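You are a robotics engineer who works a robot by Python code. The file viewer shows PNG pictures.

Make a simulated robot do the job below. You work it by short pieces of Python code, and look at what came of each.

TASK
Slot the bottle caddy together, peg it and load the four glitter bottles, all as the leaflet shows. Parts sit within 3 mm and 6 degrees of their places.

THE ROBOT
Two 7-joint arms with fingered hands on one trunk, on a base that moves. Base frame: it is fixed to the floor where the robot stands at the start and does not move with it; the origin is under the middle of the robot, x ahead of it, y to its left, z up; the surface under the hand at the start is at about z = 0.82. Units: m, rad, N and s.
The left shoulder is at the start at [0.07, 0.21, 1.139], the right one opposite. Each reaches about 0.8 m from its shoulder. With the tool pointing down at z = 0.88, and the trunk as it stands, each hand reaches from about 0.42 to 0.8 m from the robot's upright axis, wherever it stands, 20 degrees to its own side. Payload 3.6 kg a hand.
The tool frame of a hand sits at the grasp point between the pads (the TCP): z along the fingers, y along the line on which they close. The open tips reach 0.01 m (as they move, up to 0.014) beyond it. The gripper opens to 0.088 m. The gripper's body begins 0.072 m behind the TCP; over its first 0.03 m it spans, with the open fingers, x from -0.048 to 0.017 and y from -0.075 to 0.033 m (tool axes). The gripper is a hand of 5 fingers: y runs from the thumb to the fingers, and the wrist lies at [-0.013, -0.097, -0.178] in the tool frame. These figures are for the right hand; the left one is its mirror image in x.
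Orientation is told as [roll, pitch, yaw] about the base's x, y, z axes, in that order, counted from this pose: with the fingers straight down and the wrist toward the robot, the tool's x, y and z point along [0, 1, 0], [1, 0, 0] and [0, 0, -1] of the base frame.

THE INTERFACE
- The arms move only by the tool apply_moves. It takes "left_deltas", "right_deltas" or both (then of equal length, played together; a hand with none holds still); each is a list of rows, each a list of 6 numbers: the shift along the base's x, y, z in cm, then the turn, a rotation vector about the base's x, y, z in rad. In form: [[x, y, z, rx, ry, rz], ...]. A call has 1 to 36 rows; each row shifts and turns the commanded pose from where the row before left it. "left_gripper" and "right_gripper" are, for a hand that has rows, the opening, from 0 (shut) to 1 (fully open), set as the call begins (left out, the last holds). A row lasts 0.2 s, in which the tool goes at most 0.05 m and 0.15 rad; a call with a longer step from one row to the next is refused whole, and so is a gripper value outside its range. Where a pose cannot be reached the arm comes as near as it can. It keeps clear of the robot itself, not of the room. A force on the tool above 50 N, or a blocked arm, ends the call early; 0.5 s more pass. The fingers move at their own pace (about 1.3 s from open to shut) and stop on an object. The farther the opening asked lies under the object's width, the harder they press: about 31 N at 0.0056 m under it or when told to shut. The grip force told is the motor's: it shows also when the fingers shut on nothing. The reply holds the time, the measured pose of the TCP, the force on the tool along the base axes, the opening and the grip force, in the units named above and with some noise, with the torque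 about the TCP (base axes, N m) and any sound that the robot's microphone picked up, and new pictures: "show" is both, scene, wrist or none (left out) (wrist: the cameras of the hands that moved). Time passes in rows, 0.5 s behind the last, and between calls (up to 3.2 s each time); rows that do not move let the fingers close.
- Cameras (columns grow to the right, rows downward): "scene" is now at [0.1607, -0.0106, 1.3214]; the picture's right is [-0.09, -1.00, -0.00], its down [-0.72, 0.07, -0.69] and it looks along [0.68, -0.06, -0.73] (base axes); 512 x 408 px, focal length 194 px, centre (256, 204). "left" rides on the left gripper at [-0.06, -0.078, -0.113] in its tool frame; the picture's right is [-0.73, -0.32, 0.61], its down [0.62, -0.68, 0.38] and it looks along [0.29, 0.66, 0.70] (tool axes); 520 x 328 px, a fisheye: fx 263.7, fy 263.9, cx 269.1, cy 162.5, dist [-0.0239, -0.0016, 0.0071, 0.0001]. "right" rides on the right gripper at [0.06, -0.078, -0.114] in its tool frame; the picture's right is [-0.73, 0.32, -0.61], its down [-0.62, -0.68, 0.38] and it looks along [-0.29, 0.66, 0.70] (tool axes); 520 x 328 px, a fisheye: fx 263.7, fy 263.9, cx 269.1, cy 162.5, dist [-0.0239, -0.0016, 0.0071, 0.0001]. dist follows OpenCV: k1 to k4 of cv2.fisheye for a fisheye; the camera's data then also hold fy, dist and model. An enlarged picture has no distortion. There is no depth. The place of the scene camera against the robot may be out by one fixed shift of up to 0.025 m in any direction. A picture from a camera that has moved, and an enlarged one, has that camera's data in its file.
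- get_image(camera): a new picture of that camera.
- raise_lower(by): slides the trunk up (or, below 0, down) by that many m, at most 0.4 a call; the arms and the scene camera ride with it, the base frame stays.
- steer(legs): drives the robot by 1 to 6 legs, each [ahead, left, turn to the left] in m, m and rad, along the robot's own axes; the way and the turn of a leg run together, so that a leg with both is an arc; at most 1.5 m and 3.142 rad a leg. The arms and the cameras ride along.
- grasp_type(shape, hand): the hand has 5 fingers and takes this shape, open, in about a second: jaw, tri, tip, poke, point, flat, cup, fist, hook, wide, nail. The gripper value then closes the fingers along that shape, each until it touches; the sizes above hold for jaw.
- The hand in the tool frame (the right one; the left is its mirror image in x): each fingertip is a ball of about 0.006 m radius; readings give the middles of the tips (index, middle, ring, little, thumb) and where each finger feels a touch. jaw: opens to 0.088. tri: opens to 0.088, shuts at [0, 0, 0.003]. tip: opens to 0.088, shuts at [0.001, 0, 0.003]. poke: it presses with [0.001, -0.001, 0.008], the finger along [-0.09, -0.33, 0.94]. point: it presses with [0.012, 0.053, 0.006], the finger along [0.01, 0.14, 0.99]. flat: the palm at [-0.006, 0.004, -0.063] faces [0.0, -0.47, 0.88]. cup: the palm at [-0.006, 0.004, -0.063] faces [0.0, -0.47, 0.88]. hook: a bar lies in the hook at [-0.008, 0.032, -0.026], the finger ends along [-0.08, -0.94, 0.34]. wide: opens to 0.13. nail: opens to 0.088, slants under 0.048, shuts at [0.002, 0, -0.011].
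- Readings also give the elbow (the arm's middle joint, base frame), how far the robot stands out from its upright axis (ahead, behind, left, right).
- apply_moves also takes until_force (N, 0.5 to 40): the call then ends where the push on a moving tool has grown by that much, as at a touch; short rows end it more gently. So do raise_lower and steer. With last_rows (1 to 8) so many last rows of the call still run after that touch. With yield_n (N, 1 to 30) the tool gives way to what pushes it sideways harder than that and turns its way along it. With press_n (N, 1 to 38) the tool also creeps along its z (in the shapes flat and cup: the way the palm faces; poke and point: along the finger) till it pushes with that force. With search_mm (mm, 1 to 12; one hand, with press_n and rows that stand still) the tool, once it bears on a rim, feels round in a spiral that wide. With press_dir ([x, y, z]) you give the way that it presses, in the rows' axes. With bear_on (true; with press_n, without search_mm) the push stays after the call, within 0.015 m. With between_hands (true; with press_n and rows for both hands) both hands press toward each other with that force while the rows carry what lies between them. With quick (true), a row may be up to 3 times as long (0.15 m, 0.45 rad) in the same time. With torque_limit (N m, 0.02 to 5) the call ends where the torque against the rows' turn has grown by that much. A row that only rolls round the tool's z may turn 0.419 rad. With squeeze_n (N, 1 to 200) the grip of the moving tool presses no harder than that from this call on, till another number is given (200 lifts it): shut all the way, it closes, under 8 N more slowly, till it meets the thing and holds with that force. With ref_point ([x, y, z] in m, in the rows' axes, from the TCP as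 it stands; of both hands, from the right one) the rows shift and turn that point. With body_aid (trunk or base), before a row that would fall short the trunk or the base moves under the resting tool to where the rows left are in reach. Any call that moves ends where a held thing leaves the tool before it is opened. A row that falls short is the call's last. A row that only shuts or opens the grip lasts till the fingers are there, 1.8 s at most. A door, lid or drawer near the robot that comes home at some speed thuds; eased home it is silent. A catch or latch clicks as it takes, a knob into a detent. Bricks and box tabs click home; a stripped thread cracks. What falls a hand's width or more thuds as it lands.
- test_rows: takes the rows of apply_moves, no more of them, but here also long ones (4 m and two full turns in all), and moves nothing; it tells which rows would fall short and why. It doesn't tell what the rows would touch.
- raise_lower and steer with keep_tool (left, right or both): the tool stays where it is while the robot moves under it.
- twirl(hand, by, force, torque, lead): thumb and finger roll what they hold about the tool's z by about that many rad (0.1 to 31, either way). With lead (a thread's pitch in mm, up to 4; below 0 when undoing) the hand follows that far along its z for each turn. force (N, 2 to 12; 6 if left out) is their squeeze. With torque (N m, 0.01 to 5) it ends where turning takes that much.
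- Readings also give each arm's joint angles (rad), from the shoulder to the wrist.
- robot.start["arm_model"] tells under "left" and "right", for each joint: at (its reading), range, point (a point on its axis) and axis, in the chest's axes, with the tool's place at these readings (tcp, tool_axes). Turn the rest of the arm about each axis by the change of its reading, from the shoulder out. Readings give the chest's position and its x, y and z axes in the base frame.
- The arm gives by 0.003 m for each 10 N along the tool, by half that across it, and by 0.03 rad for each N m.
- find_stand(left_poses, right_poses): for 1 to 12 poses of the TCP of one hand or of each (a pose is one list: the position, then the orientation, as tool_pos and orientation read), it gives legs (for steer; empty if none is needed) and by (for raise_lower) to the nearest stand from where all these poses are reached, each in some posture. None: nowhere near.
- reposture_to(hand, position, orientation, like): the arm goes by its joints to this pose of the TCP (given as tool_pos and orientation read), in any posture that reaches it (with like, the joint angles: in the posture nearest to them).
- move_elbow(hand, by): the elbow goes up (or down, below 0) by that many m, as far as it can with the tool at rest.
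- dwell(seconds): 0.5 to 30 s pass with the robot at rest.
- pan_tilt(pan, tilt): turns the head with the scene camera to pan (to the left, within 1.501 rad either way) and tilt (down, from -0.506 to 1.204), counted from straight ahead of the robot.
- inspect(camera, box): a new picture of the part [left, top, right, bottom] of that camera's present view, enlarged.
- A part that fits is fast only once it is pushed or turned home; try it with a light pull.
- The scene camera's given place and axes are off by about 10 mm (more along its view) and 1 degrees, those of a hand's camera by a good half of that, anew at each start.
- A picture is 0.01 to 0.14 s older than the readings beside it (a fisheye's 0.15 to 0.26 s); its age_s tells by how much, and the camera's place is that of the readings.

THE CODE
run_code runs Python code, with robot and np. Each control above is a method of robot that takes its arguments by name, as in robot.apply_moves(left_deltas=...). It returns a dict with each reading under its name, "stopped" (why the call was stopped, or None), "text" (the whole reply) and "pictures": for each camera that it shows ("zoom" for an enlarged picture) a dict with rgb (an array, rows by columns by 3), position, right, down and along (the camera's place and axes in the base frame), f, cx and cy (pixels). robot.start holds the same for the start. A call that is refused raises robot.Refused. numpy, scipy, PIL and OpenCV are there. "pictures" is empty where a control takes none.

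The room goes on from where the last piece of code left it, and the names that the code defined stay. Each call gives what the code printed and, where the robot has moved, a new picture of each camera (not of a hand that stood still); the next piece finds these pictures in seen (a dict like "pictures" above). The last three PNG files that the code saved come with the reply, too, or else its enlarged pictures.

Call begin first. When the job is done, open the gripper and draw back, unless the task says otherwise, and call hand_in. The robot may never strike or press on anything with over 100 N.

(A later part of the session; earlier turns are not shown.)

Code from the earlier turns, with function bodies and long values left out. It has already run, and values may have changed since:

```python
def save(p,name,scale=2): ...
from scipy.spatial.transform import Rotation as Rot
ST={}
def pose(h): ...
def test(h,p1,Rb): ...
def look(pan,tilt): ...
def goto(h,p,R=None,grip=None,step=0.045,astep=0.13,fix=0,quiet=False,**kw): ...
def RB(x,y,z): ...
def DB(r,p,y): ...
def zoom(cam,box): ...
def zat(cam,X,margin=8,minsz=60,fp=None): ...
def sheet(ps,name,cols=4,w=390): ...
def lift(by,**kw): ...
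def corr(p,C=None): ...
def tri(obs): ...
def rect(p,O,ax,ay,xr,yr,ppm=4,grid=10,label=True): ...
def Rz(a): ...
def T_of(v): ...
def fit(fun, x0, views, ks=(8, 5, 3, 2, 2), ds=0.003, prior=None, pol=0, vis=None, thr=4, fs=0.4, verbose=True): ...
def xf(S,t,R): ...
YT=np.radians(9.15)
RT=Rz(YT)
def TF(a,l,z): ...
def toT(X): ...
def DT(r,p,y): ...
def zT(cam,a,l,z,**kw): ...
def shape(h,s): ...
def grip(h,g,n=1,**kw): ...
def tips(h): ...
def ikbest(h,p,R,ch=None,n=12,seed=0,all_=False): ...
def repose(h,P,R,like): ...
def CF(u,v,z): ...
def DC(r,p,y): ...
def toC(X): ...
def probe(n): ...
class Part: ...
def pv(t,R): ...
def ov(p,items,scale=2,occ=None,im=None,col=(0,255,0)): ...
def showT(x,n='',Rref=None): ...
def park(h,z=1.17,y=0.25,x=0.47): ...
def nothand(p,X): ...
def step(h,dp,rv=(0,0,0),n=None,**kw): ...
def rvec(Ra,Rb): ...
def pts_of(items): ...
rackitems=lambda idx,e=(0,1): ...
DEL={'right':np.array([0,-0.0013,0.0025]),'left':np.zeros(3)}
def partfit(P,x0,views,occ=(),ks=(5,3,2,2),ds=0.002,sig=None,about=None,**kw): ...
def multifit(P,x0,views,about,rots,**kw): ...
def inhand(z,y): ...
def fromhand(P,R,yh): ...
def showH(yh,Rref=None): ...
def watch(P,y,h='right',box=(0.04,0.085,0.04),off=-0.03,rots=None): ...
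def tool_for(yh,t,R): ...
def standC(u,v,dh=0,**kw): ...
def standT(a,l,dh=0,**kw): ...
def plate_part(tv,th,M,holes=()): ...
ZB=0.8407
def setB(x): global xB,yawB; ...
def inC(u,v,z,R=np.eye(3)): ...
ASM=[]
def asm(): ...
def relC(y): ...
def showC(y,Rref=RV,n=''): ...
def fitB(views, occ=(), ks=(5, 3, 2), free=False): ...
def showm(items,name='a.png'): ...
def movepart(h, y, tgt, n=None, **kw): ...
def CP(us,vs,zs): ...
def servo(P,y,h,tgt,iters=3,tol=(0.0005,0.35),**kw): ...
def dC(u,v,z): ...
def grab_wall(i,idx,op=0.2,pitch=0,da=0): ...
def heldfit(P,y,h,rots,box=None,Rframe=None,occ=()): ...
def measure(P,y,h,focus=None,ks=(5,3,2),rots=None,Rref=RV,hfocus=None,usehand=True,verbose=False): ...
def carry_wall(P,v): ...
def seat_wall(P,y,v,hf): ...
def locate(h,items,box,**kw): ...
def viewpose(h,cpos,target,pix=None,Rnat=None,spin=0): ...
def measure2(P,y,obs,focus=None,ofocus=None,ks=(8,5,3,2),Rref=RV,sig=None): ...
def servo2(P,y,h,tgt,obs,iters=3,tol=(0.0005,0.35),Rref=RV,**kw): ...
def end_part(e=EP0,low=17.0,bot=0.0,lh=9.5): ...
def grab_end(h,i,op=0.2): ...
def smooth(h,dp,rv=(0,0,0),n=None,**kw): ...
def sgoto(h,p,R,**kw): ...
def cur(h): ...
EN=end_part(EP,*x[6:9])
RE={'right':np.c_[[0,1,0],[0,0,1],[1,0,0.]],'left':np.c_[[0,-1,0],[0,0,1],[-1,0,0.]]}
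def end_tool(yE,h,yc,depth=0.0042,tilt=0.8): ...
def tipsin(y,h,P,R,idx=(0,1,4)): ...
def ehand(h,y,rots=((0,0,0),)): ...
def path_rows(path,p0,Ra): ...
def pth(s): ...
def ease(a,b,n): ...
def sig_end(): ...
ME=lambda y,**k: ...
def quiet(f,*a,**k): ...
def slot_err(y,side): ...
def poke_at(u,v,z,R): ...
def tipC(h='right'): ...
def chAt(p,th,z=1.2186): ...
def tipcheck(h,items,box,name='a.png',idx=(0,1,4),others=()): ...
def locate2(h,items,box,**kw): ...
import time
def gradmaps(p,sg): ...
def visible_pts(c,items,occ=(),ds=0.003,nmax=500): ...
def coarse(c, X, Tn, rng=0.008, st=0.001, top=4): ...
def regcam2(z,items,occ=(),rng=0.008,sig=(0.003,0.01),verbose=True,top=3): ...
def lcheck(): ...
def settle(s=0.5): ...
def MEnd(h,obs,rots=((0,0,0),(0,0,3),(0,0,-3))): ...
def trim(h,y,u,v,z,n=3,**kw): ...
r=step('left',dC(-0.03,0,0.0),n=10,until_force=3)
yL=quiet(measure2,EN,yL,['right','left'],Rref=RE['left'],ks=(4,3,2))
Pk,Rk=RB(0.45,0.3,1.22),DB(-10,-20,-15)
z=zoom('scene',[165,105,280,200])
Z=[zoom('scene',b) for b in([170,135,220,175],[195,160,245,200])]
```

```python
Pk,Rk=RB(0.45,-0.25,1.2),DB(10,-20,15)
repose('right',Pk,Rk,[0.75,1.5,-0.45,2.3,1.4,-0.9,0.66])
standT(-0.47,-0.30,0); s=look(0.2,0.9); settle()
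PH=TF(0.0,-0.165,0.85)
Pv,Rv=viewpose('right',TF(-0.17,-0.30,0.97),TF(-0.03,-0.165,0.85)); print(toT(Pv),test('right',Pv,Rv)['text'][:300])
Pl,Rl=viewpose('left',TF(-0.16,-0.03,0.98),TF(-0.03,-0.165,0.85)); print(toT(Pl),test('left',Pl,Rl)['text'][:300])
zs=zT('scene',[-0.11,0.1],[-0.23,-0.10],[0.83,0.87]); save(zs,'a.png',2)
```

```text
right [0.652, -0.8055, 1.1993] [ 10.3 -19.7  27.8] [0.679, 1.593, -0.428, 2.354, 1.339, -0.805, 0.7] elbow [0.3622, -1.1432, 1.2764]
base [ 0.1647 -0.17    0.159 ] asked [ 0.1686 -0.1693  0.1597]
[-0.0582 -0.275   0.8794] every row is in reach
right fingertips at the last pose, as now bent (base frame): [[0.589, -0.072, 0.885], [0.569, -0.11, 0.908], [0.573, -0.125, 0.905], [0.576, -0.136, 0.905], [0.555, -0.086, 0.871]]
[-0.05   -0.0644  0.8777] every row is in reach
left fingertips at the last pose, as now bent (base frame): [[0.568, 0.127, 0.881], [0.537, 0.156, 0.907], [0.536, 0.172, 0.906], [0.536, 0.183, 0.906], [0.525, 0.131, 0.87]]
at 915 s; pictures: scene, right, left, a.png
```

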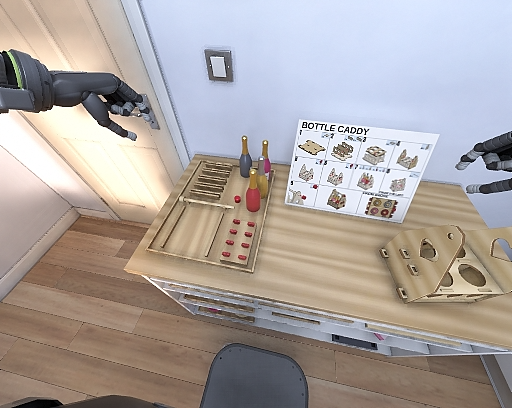

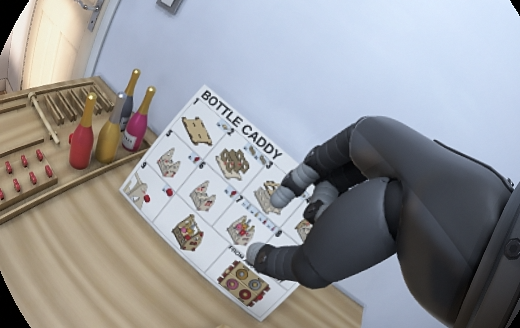

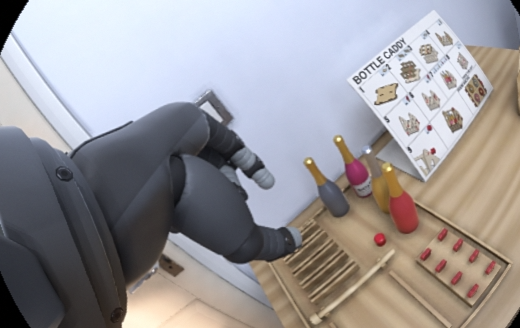

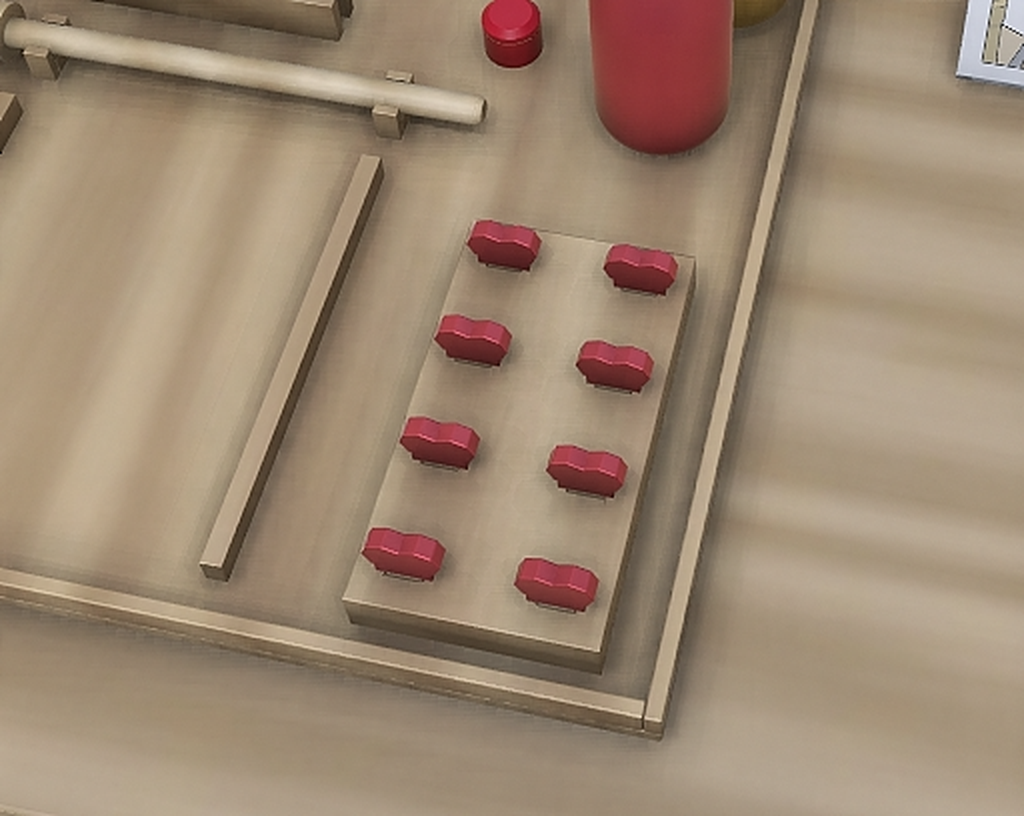

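```python
Pv,Rv=viewpose('right',TF(-0.22,-0.27,0.96),TF(-0.06,-0.17,0.85)); print(toT(Pv))
Pl,Rl=viewpose('left',TF(-0.16,-0.03,1.0),TF(-0.03,-0.165,0.85))
goto('right',Pv+[0,0,0.1],Rv); goto('right',Pv,Rv); goto('left',Pl,Rl); settle(0.8)
PGV={}
PGV['s']=zT('scene',[-0.11,0.1],[-0.23,-0.10],[0.83,0.87]); PGV['r']=zT('right',[-0.11,0.1],[-0.23,-0.10],[0.83,0.87]); PGV['l']=zT('left',[-0.11,0.1],[-0.23,-0.10],[0.83,0.87])
PGV['r2']=zT('right',[-0.10,-0.06],[-0.22,-0.12],[0.84,0.865])
sheet([PGV[k] for k in('s','r','l','r2')],'a.png',2,800)
```

```text
[-0.0992 -0.2679  0.8779]
  >> right hand out of reach, approached as far as the arm can: row 2 (row 2: joint 4 at its end (1 is at the shoulder); short by 0.005 m and 0.0 rad)
right at [ 0.6273 -0.2927  1.1546] [ 13.5 -20.9  22.3] err mm [  97.7 -214.1  176.7] deg 12.26 F [0.0, -0.4, -0.3] q [0.609, 1.412, -0.497, 2.515, 0.942, -0.902, 1.018]
  >> right hand out of reach, approached as far as the arm can: row 1 (row 1: joint 4 at its end (1 is at the shoulder); short by 0.038 m and 0.017 rad)
right at [ 0.6281 -0.2909  1.1525] [ 13.6 -20.9  22.5] err mm [  98.5 -212.3  274.6] deg 12.23 F [-0.3, -0.2, 0.7] q [0.607, 1.395, -0.503, 2.513, 0.93, -0.909, 1.016]
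left at [0.5407 0.1353 0.8912] [-26.9 -12.2  -4.8] err mm [1.3 0.9 0.8] deg 0.14 F [0.6, -0.8, 0.3] q [0.374, 1.342, -1.096, 1.974, 0.813, -0.077, 0.791]
at 920 s; pictures: scene, right, left, a.png
```

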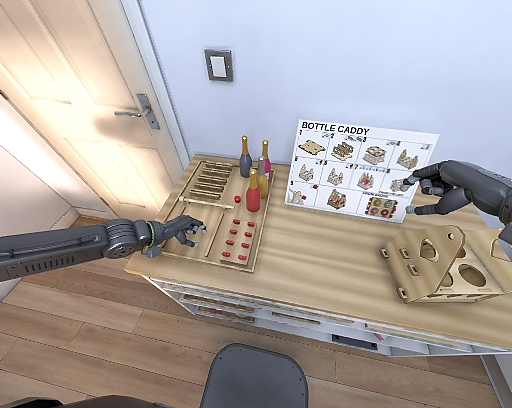

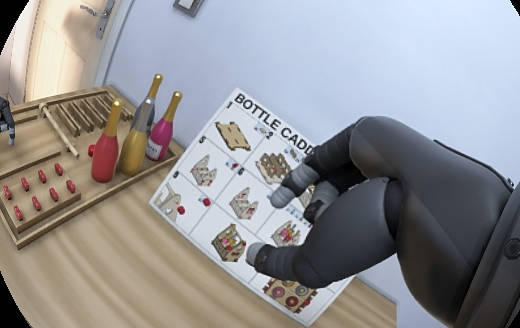

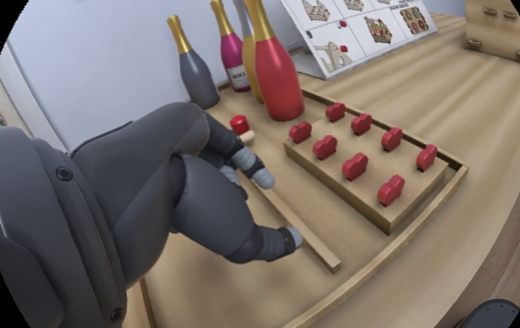

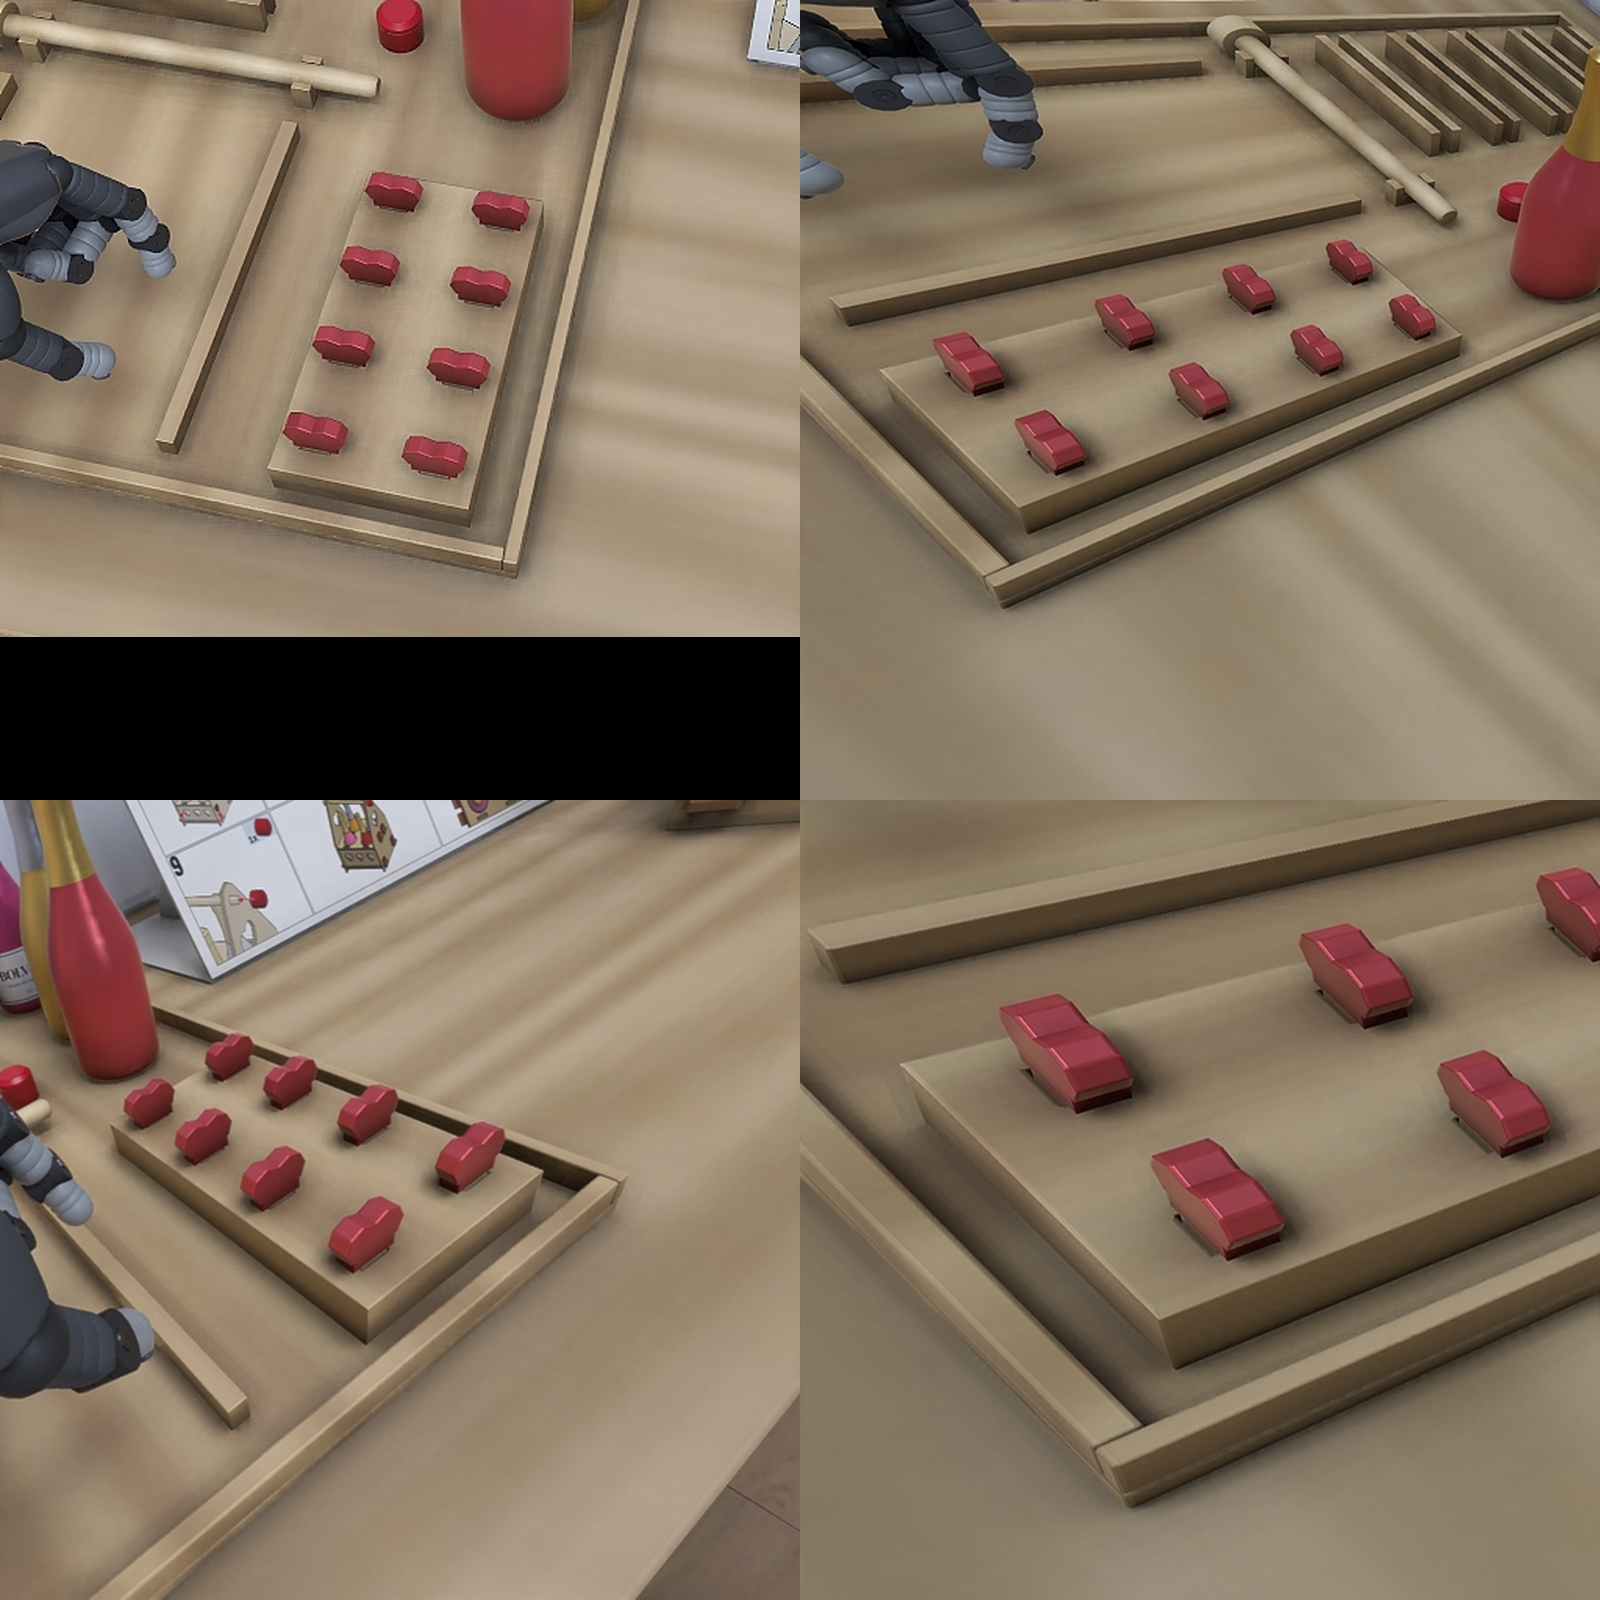

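```python
def ok_path(h,P,R):
    t=test(h,P,R)['text']; return t.startswith('every row'),t
def go(h,P,R=None,**kw):
    R=pose(h)[1] if R is None else R
    ok,t=ok_path(h,P,R)
    if not ok: raise Exception('unreachable: '+t[:300])
    r=goto(h,P,R,**kw)
    if r['stopped']: raise Exception('stopped: '+str(r['stopped']))
    return r
goto('left',pose('left')[0]+[0,0,0.05],quiet=True)
standT(-0.60,-0.30,0); s=look(0.2,0.8)
go('right',TF(-0.07,-0.40,0.98),Rv); 
Pv,Rv=viewpose('right',TF(-0.24,-0.25,0.93),TF(-0.075,-0.175,0.85),Rnat=DB(20,-45,0)); print(toT(Pv))
go('right',Pv,Rv); settle(0.8)
PGV['r3']=zT('right',[-0.11,0.1],[-0.23,-0.10],[0.83,0.87]); PGV['r4']=zT('right',[-0.085,-0.075],[-0.215,-0.125],[0.84,0.865],margin=2); PGV['s2']=zT('scene',[-0.11,0.1],[-0.23,-0.10],[0.83,0.87])
sheet([PGV[k] for k in('r3','r4')],'a.png',2,900)
```

```text
base [ 0.0405 -0.1901  0.157 ] asked [ 0.0403 -0.1899  0.1597]
right at [ 0.5805 -0.203   0.9803] [ 26.  -24.6  15.4] err mm [1.1 1.4 0.3] deg 0.1 F [0.0, 0.5, -0.2] q [0.384, 0.771, -0.733, 2.025, 0.307, -0.656, 1.019]
[-0.1068 -0.2604  0.8708]
right at [ 0.5201 -0.0743  0.87  ] [ 18.2 -34.3  16.4] err mm [-0.7 -1.8 -0.8] deg 0.31 F [0.9, -0.7, -0.2] q [0.054, 0.188, -0.728, 1.721, -0.586, -0.492, 1.077]
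at 928 s; pictures: scene, right, left, a.png
```

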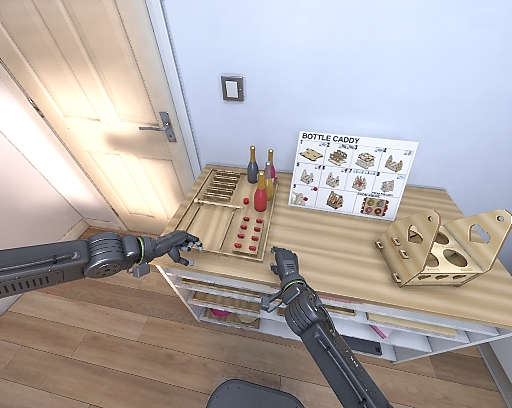

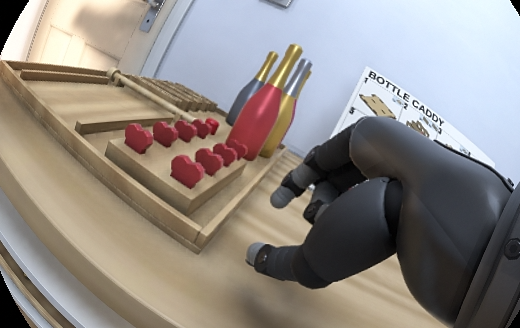

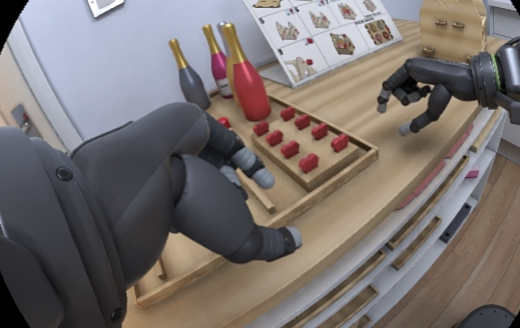

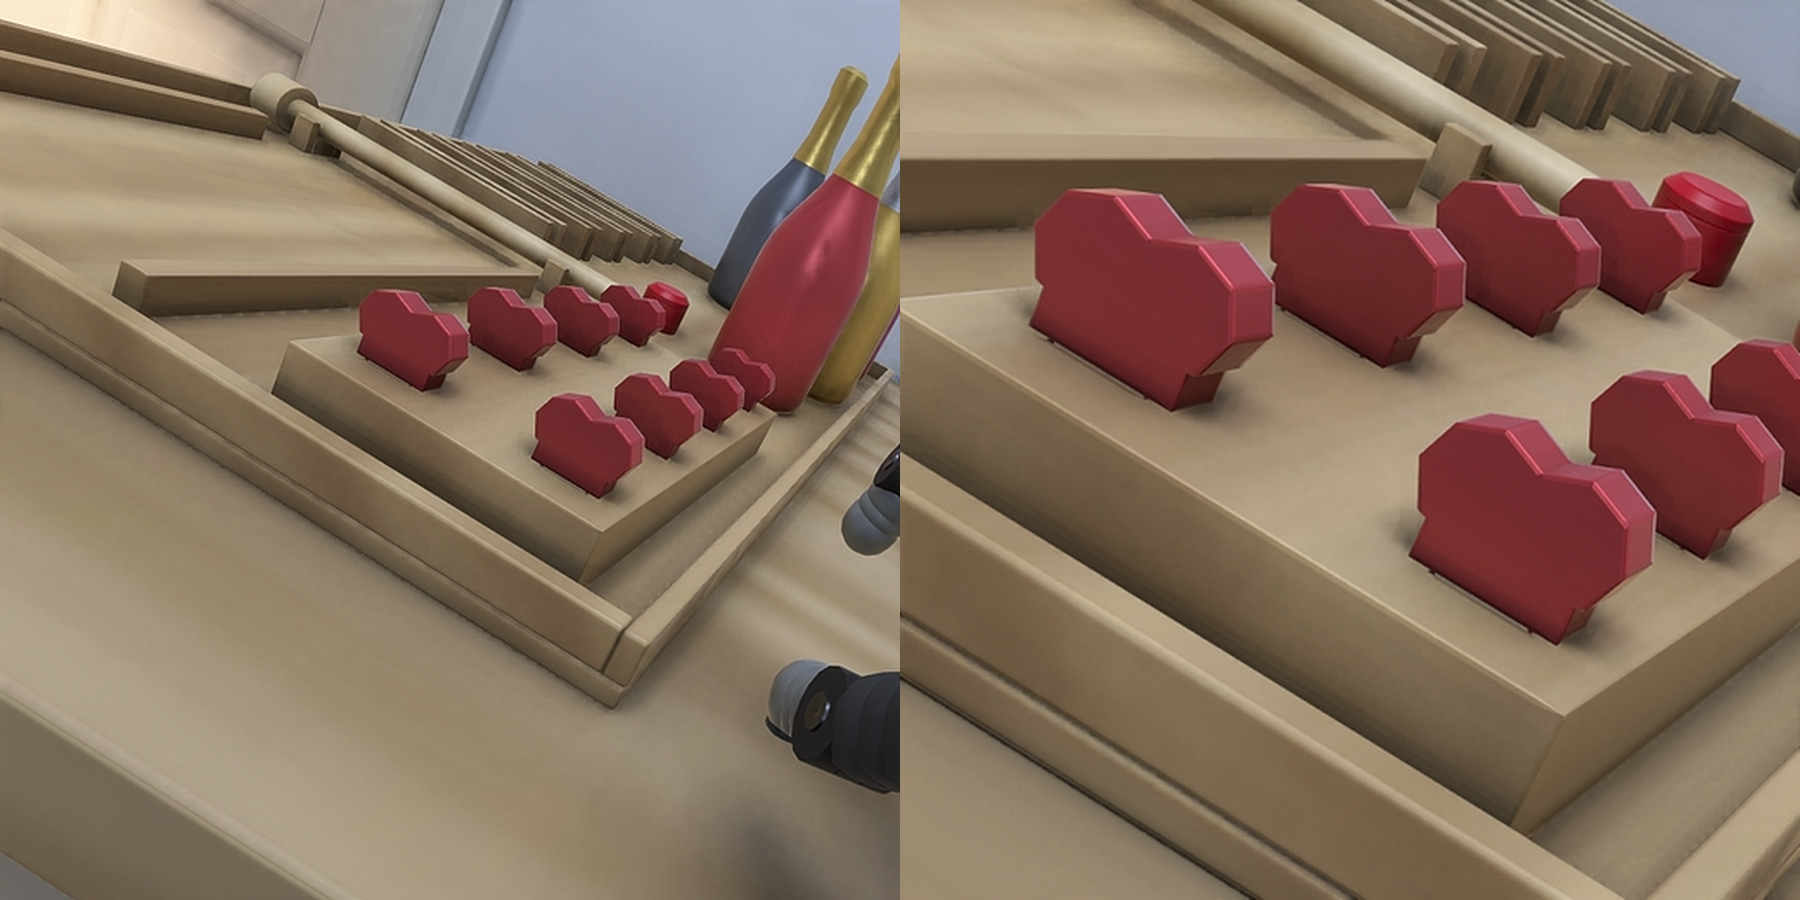

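```python
k1=1.5625; k2=800/520; k3=900/520
FL=tri([(PGV['s'],268/k1,468/k1),(PGV['l'],367/k2,510/k2),(PGV['r'],80/k2,370/k2),(PGV['r3'],291/k3,341/k3)])
FR=tri([(PGV['s'],470/k1,507/k1),(PGV['l'],542/k2,377/k2),(PGV['r'],225/k2,507/k2),(PGV['r3'],600/k3,531/k3)])
BR=tri([(PGV['s'],543/k1,201/k1),(PGV['r'],661/k2,335/k2),(PGV['r3'],776/k3,413/k3)])
for X,e in(FL,FR,BR): print(np.round(toT(X)*1e3,1),e.round(1))
# peg cusp points
c0=tri([(PGV['r4'],(1541-900)/k3,476/k3),(PGV['r2'],(1190-800)/k2,(1187-800)/k2)]); print(toT(c0[0])*1e3,c0[1])
a0=toT(c0[0])[0]
im=rect(PGV['r4'],TF(a0,0,0),-RT[:,1],[0,0,1],(125,215),(832,866),ppm=16,grid=5); save(im,'a.png',1)
```

```text
[ -89.4 -121.8  842.2] [0.7 0.7 1.2 1. ]
[ -89.  -205.6  840.8] [1.2 1.4 1.  0.6]
[  58.9 -206.3  843.6] [0.4 0.9 0.6]
[ -78.1941 -188.9687  858.5256] [0.992 0.992]
at 928 s; pictures: a.png
```

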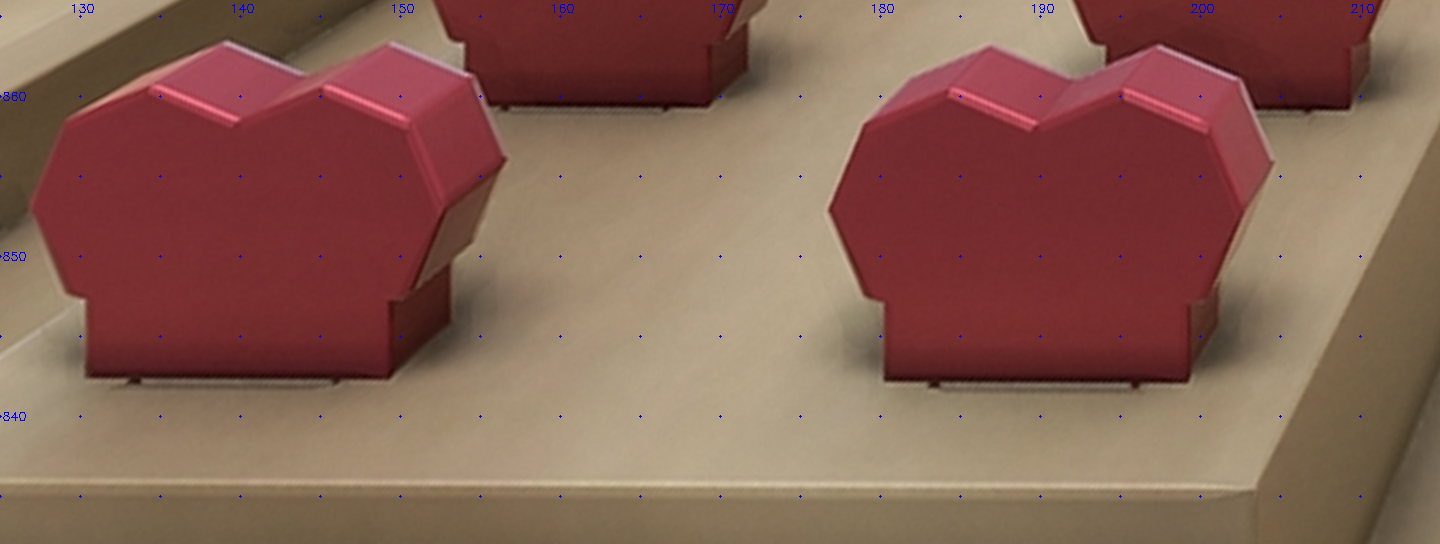

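```python
def head_poly(c=5.3,r=7.6,zc=10.7,nw=9.5,nh=5.0):
    s=r*np.sqrt(0.5); R_=[(nw,0),(nw,nh),(c+s,zc-s),(c+r,zc),(c+s,zc+s),(c,zc+r)]
    return np.array(R_+[(0,zc+r-c*np.tan(np.pi/8))]+[(-x,y) for x,y in R_[::-1]])
def prism(P2,z0,z1):
    P2=np.array(P2,float)*1e-3; return np.stack([np.c_[P2,np.full(len(P2),z0*1e-3)],np.c_[P2,np.full(len(P2),z1*1e-3)]],1)
def peg_part(t=7.0,**kw):
    H=head_poly(**kw); return Part(H,[],-t/2,t/2,extra=prism(H,-t/2,t/2))
RPG=RT@np.array([[0,0,-1],[-1,0,0],[0,1,0]],float)   # peg x=-l, y=up, z=-a
def holder_part(a0,a1,l0,l1,zt):
    O=[(a0,l0),(a1,l0),(a1,l1),(a0,l1)]; return Part(O,[],824,zt,extra=prism(O,824,zt))
xT=pv(TF(0,0,0),RT)
def pegscene(x):
    a0,a1,l0,l1,zt,pa,da,pl,dl,t,c,r,zc,nw=x[:14]
    PG=peg_part(t,c=c,r=r,zc=zc,nw=nw)
    return [(holder_part(a0,a1,l0,l1,zt),xT)]+[(PG,pv(TF((pa+i*da)*1e-3,(pl-j*dl)*1e-3,zt*1e-3),RPG)) for i in range(4) for j in range(2)]
x=np.array([-89,59,-206,-122,842,-74.7,40,-139.5,50,7,5.3,7.6,10.7,9.5])
it=pegscene(x); sheet([ov(PGV[k],it) for k in('s','s2','l','r4')],'a.png',2,800)
```

```text
at 928 s; pictures: a.png
```

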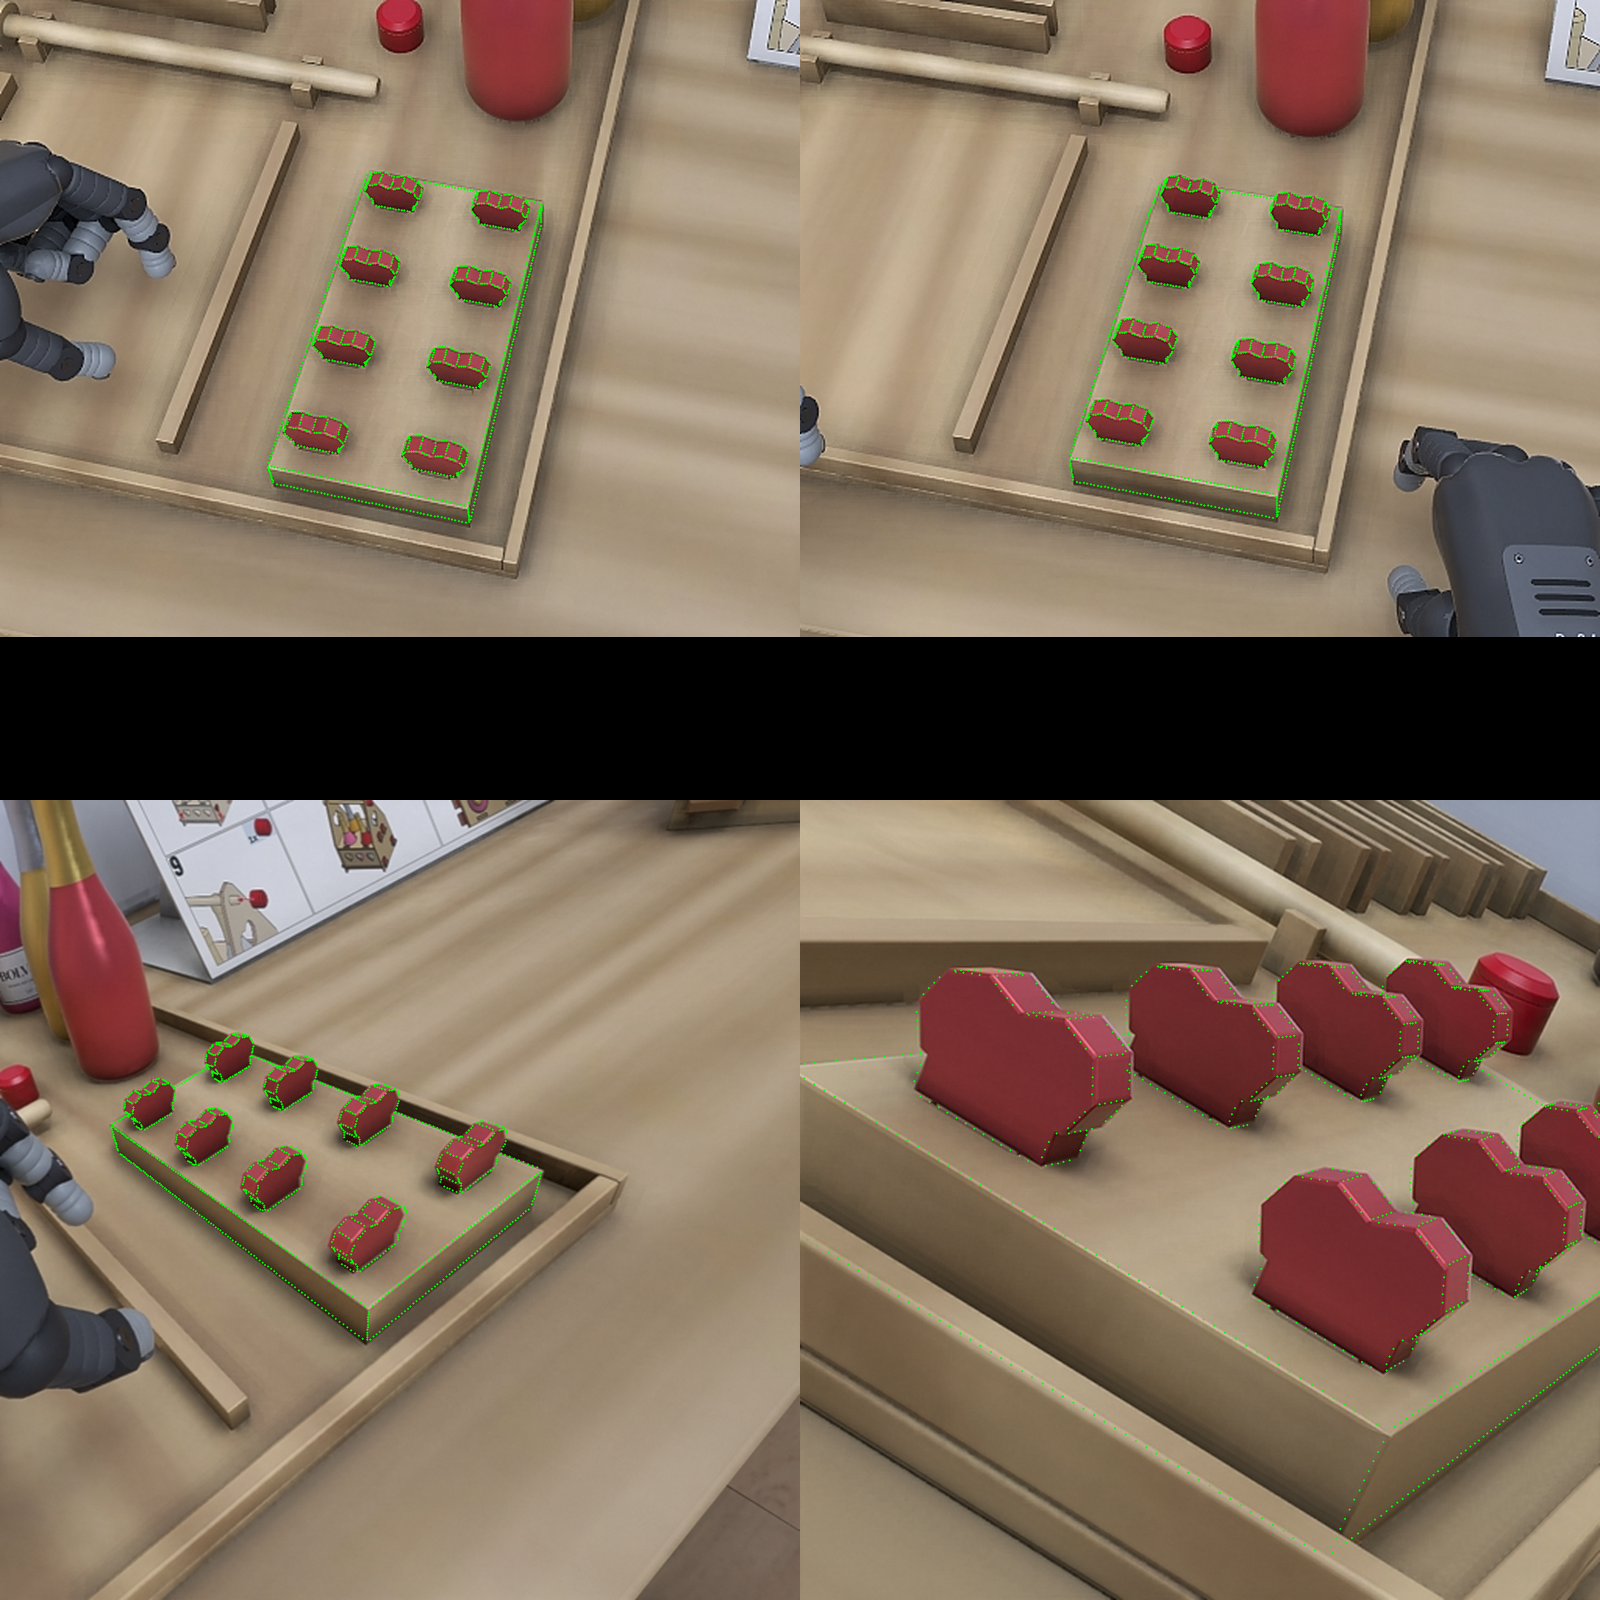

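```python
keys=['s','s2','l','r','r2','r3','r4']; grp={'s':None,'s2':4,'l':0,'r':1,'r2':1,'r3':2,'r4':2}
V=[corr(PGV[k]) for k in keys]
def pegscene(x):
    a0,a1,l0,l1,zt,pa,da,pl,dl,t,c,r,zc,nw,yaw,zb=x[:16]
    PG=peg_part(t,c=c,r=r,zc=zc,nw=nw); c0=TF(-0.015,-0.164,0); Ry=Rz(np.radians(yaw))
    O=[(a0,l0),(a1,l0),(a1,l1),(a0,l1)]; HP=Part(O,[],zb,zt,extra=prism(O,zb,zt))
    return [(HP,pv(c0+Ry@(TF(0,0,0)-c0),Ry@RT))]+[(PG,pv(c0+Ry@(TF((pa+i*da)*1e-3,(pl-j*dl)*1e-3,zt*1e-3)-c0),Ry@RPG)) for i in range(4) for j in range(2)]
def camd(x,i):
    g=grp[keys[i]]; return np.zeros(6) if g is None else x[16+6*g:22+6*g]*1e-3
def fun(x,i):
    S=np.concatenate([xf(P.S,*T_of(y)) for P,y in pegscene(x)]); d=camd(x,i); C=np.array(V[i]['position'])
    return (S-C)@Rot.from_rotvec(d[3:]).as_matrix().T+C+d[:3]
def visf(x,i,p,X):
    d=camd(x,i); C=np.array(V[i]['position']); Xw=(X-C-d[:3])@Rot.from_rotvec(d[3:]).as_matrix()+C; ok=np.ones(len(X),bool)
    for P,y in pegscene(x): ok&=~P.hides(y,Xw,C-d[:3])
    return ok
x0=np.r_[-89,60,-206,-122,842,-74.7,40,-139.5,50,7,5.3,7.6,10.7,9.5,0,823,np.zeros(30)]
sg=np.r_[[2,2,2,3,3,3]*4+[0.3,0.3,0.3,0.5,0.5,0.5]]
t0=time.time(); xp=fit(fun,x0,V,ks=(5,3,2),ds=0.002,vis=visf,prior=lambda x:x[16:]/sg); print(time.time()-t0,xp[:16].round(2),xp[16:].reshape(-1,6).round(1))
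```

```text
fit: ['scene 1021/1580 in 949 med 0.20', 'scene 972/1562 in 909 med 0.20', 'left 1005/1550 in 921 med 0.19', 'right 1036/1576 in 974 med 0.14', 'right 582/1576 in 478 med 0.19', 'right 956/1564 in 746 med 0.32', 'right 680/1564 in 511 med 0.36']
20.25869393348694 [ -89.85   60.21 -206.69 -122.42  841.22  -74.74   40.13 -139.36   50.22    7.04    5.36    7.62   10.76    9.44   -0.23  821.9 ] [[ 0.8  0.8 -0.3 -2.4 -1.2 -2.1]
 [-1.2  0.7  0.3  2.4 -2.7  1. ]
 [ 0.2 -0.5 -0.3  3.4 -4.5  0.6]
 [-0.  -0.   0.  -0.   0.   0. ]
 [ 0.   0.  -0.1 -0.1 -0.5  0. ]]
at 928 s; pictures: none, as the robot has not moved
```

```python
it=pegscene(xp); HOLD=it[0]; PG=it[1][0]; PEG={(i,j):it[1+2*i+j][1] for i in range(4) for j in range(2)}; ZC=0.01076
def holder_items(skip=()): return [HOLD]+[(PG,y) for k,y in PEG.items() if k not in skip]
go('right',TF(-0.12,-0.40,1.0)); 
for h in('left','right'):
    for g in(0.40,0.30):
        grip(h,g,n=3); T=[]
        for k in range(5): settle(0.5); T.append(tips(h))
        print(h,g,ST[h+'_finger_gap'],np.round(np.mean(T,0)[[0,1,4]]*1e3,1).tolist(),np.round(np.std(T,0)[0]*1e3,1))
for a,l,dh in[(-0.5,-0.62,10),(-0.52,-0.6,10),(-0.5,-0.62,0),(-0.55,-0.62,10),(-0.5,-0.68,15)]:
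    ch=chAt(TF(a,l,0),YT+np.radians(dh),1.24); out=[]
    for P,R in[(T_of(PEG[0,0])[0]+[0,0,0.01],DT(-45,0,90)),(T_of(PEG[3,0])[0]+[0,0,0.01],DT(-45,0,90)),(CF(-0.098,-0.058,ZB+0.02),DC(-50,0,0)),(CF(-0.098,0.058,ZB+0.02),DC(-50,0,0)),(CF(-0.098,-0.022,ZB+0.12),DC(-50,0,0))]:
        o=[x for x in ikbest('left',P,R,ch=ch,all_=True,n=8) if x[1][2]<0 and abs(x[1][4])<2.2 and x[1][6]>-1.6]; out.append((round(o[0][0],2),o[0][1].round(1).tolist()) if o else None)
    print(a,l,dh,out)
```

```text
right at [ 0.5312 -0.213   0.9992] [ 18.2 -34.3  16.4] err mm [ 1.1 -0.7 -0.8] deg 0.0 F [-0.2, 0.1, 0.6] q [0.115, 0.738, -0.59, 2.278, -0.045, -0.744, 1.019]
left 0.4 0.0348 [[0.0, 23.1, 3.4], [7.3, -2.3, -38.9], [1.1, -24.3, 1.5]] [0. 0. 0.]
left 0.3 0.0243 [[0.5, 18.6, 3.8], [7.7, -3.9, -40.7], [0.1, -20.3, 2.0]] [0. 0. 0.]
right 0.4 0.035 [[0.2, 23.4, 3.2], [-6.8, -3.0, -40.0], [-0.7, -23.5, 2.8]] [0. 0. 0.]
right 0.3 0.0249 [[0.0, 19.4, 2.4], [-6.9, -3.3, -40.4], [-0.3, -20.1, 3.2]] [0. 0. 0.]
-0.5 -0.62 10 [(np.float64(0.32), [-0.0, 0.8, -0.4, 1.8, -0.2, -1.1, 2.4]), (np.float64(0.39), [0.4, 0.6, -0.5, 1.4, -0.2, -1.0, 2.3]), (np.float64(0.63), [0.3, 0.4, -1.1, 1.9, -0.0, -0.7, 1.7]), (np.float64(0.73), [0.6, 0.3, -1.1, 1.5, 0.3, -0.5, 1.6]), (np.float64(0.48), [1.0, 0.5, -1.6, 2.0, 0.1, -0.9, 2.2])]
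-0.52 -0.6 10 [(np.float64(0.26), [0.1, 0.8, -0.5, 1.8, -0.2, -1.2, 2.5]), (np.float64(0.36), [0.5, 0.6, -0.6, 1.3, -0.2, -1.1, 2.3]), (np.float64(0.7), [0.4, 0.3, -1.1, 1.8, -0.0, -0.7, 1.7]), (np.float64(0.64), [0.7, 0.2, -1.1, 1.4, 0.3, -0.5, 1.5]), (np.float64(0.52), [0.8, 0.4, -1.4, 1.9, 0.2, -0.9, 2.0])]
-0.5 -0.62 0 [(np.float64(0.32), [-0.4, 1.0, -0.1, 1.9, -0.2, -1.1, 2.6]), (np.float64(0.34), [0.3, 1.0, -0.6, 1.5, -0.1, -1.1, 2.6]), (np.float64(0.52), [-0.0, 0.3, -0.7, 2.0, 0.0, -0.7, 1.3]), (np.float64(0.83), [0.4, 0.5, -0.9, 1.7, 0.2, -0.6, 1.6]), (np.float64(0.35), [0.3, 0.5, -0.8, 2.2, 0.2, -1.0, 1.6])]
-0.55 -0.62 10 [(np.float64(0.31), [0.3, 0.9, -0.7, 1.7, -0.1, -1.1, 2.5]), (np.float64(0.47), [0.6, 0.5, -0.6, 1.1, -0.2, -0.9, 2.2]), (np.float64(0.71), [0.4, 0.3, -1.0, 1.7, 0.1, -0.7, 1.5]), (np.float64(0.63), [0.7, 0.2, -1.1, 1.3, 0.5, -0.4, 1.4]), (np.float64(0.58), [0.8, 0.4, -1.2, 1.8, 0.3, -0.8, 1.8])]
-0.5 -0.68 15 [(np.float64(0.46), [0.3, 1.0, -0.7, 1.6, -0.1, -1.0, 2.5]), (np.float64(0.56), [0.6, 0.6, -0.7, 1.2, -0.1, -0.9, 2.2]), (np.float64(0.63), [0.4, 0.5, -1.1, 1.9, 0.2, -0.6, 1.5]), (np.float64(0.74), [0.6, 0.3, -1.1, 1.5, 0.6, -0.5, 1.2]), (np.float64(0.5), [0.9, 0.6, -1.4, 2.0, 0.3, -0.8, 1.9])]
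at 946 s; pictures: scene, right, left
```

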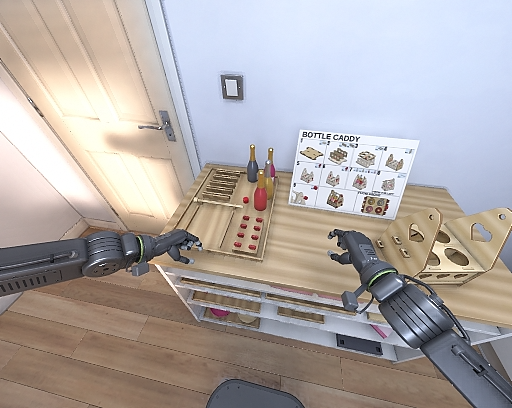

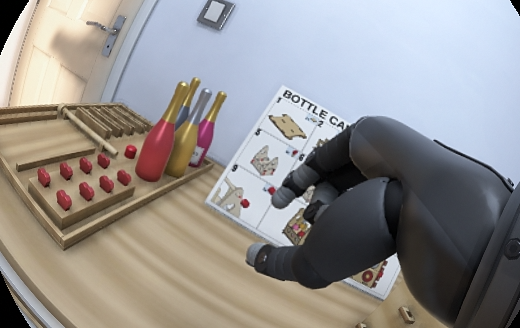

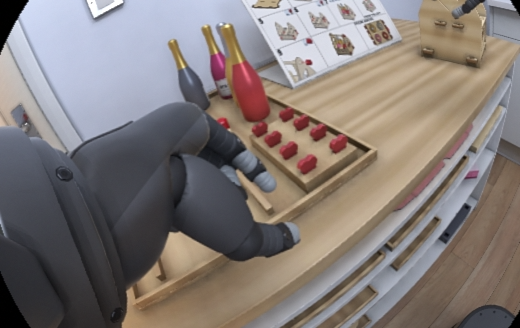

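```python
go('left',RB(0.5,0.28,1.08),DB(-30,-10,10)); go('right',RB(0.52,-0.2,1.08)); go('right',RB(0.48,-0.3,1.2),DB(10,-20,15))
standT(-0.52,-0.68,15); lift(-0.02); s=look(0.45,0.8)
def peg_tool(h,y,roll=45,out=0.0007,dz=0.0,tm=None):
    t,R=T_of(y); s=1 if h=='right' else -1
    c,sn=np.cos(np.radians(roll)),np.sin(np.radians(roll))
    z=R@np.array([0,-c,-sn]); yy=s*R[:,0]; Rt=np.c_[np.cross(yy,z),yy,z]
    tm=np.array([0,0,0.003]) if tm is None else tm
    return t+R@[0,ZC+dz,out]-Rt@(tm+DEL[h]),Rt
Pg,Rg=peg_tool('left',PEG[0,0]); print(np.degrees(rvec(Rg,DT(-45,0,90))))
go('left',Pg+[0,0,0.12],Rg,grip=0.42); go('left',Pg+[0,0,0.035],Rg); settle(0.8)
HB=pts_of(holder_items())
P,R=locate2('left',holder_items(),HB); print('err',np.round((P-Pg)@RT*1e3,1),np.degrees(rvec(Rg,R)@RT).round(2))
zs=zat('scene',HB); sheet([ov(locate.c,holder_items()),ov(zs,holder_items())],'a.png',2,800)
```

```text
left at [0.4902 0.1654 1.0793] [-30.3  -9.9  19.1] err mm [-0.4  0.7 -0.7] deg 0.29 F [-0.8, -0.4, -0.3] q [0.644, 1.466, -0.777, 2.178, 0.949, -0.641, 1.248]
right at [ 0.5841 -0.3065  1.0806] [ 18.2 -34.3  16.4] err mm [-1.3 -0.3  0.6] deg 0.0 F [0.4, -0.5, 0.0] q [0.276, 1.133, -0.45, 2.246, 0.408, -0.597, 1.044]
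right at [ 0.5636 -0.4095  1.1994] [ 10.4 -20.1  23.5] err mm [ 2.1  1.8 -0.6] deg 0.48 F [0.1, 0.2, -0.2] q [0.607, 1.616, -0.386, 2.161, 1.531, -0.74, 0.431]
base [ 0.178 -0.548  0.425] asked [ 0.1797 -0.5524  0.4215]
[ 0.     -0.      0.2303]
left at [0.5298 0.0519 0.9779] [-45.    0.1  99.1] err mm [-0.7 -0.3 -0.4] deg 0.21 F [0.0, 0.4, 0.1] q [0.466, 1.15, -0.709, 1.918, 0.208, -1.19, 2.4]
left at [0.5313 0.0531 0.8952] [-45.    0.1  98.9] err mm [0.8 0.9 1.9] deg 0.12 F [0.5, 0.5, -0.1] q [0.386, 1.042, -0.777, 1.742, 0.026, -1.049, 2.498]
fit: ['left 827/1576 in 614 med 0.28']
  starts [(233, 367), (234, 367), (232, 367)] corr mm [1.5 3.9 0.1] deg [-0.29  0.2   0.1 ]
err [ 1.6  2.4 36.2] [-0.36  0.33  0.15]
at 959 s; pictures: scene, right, left, a.png
```

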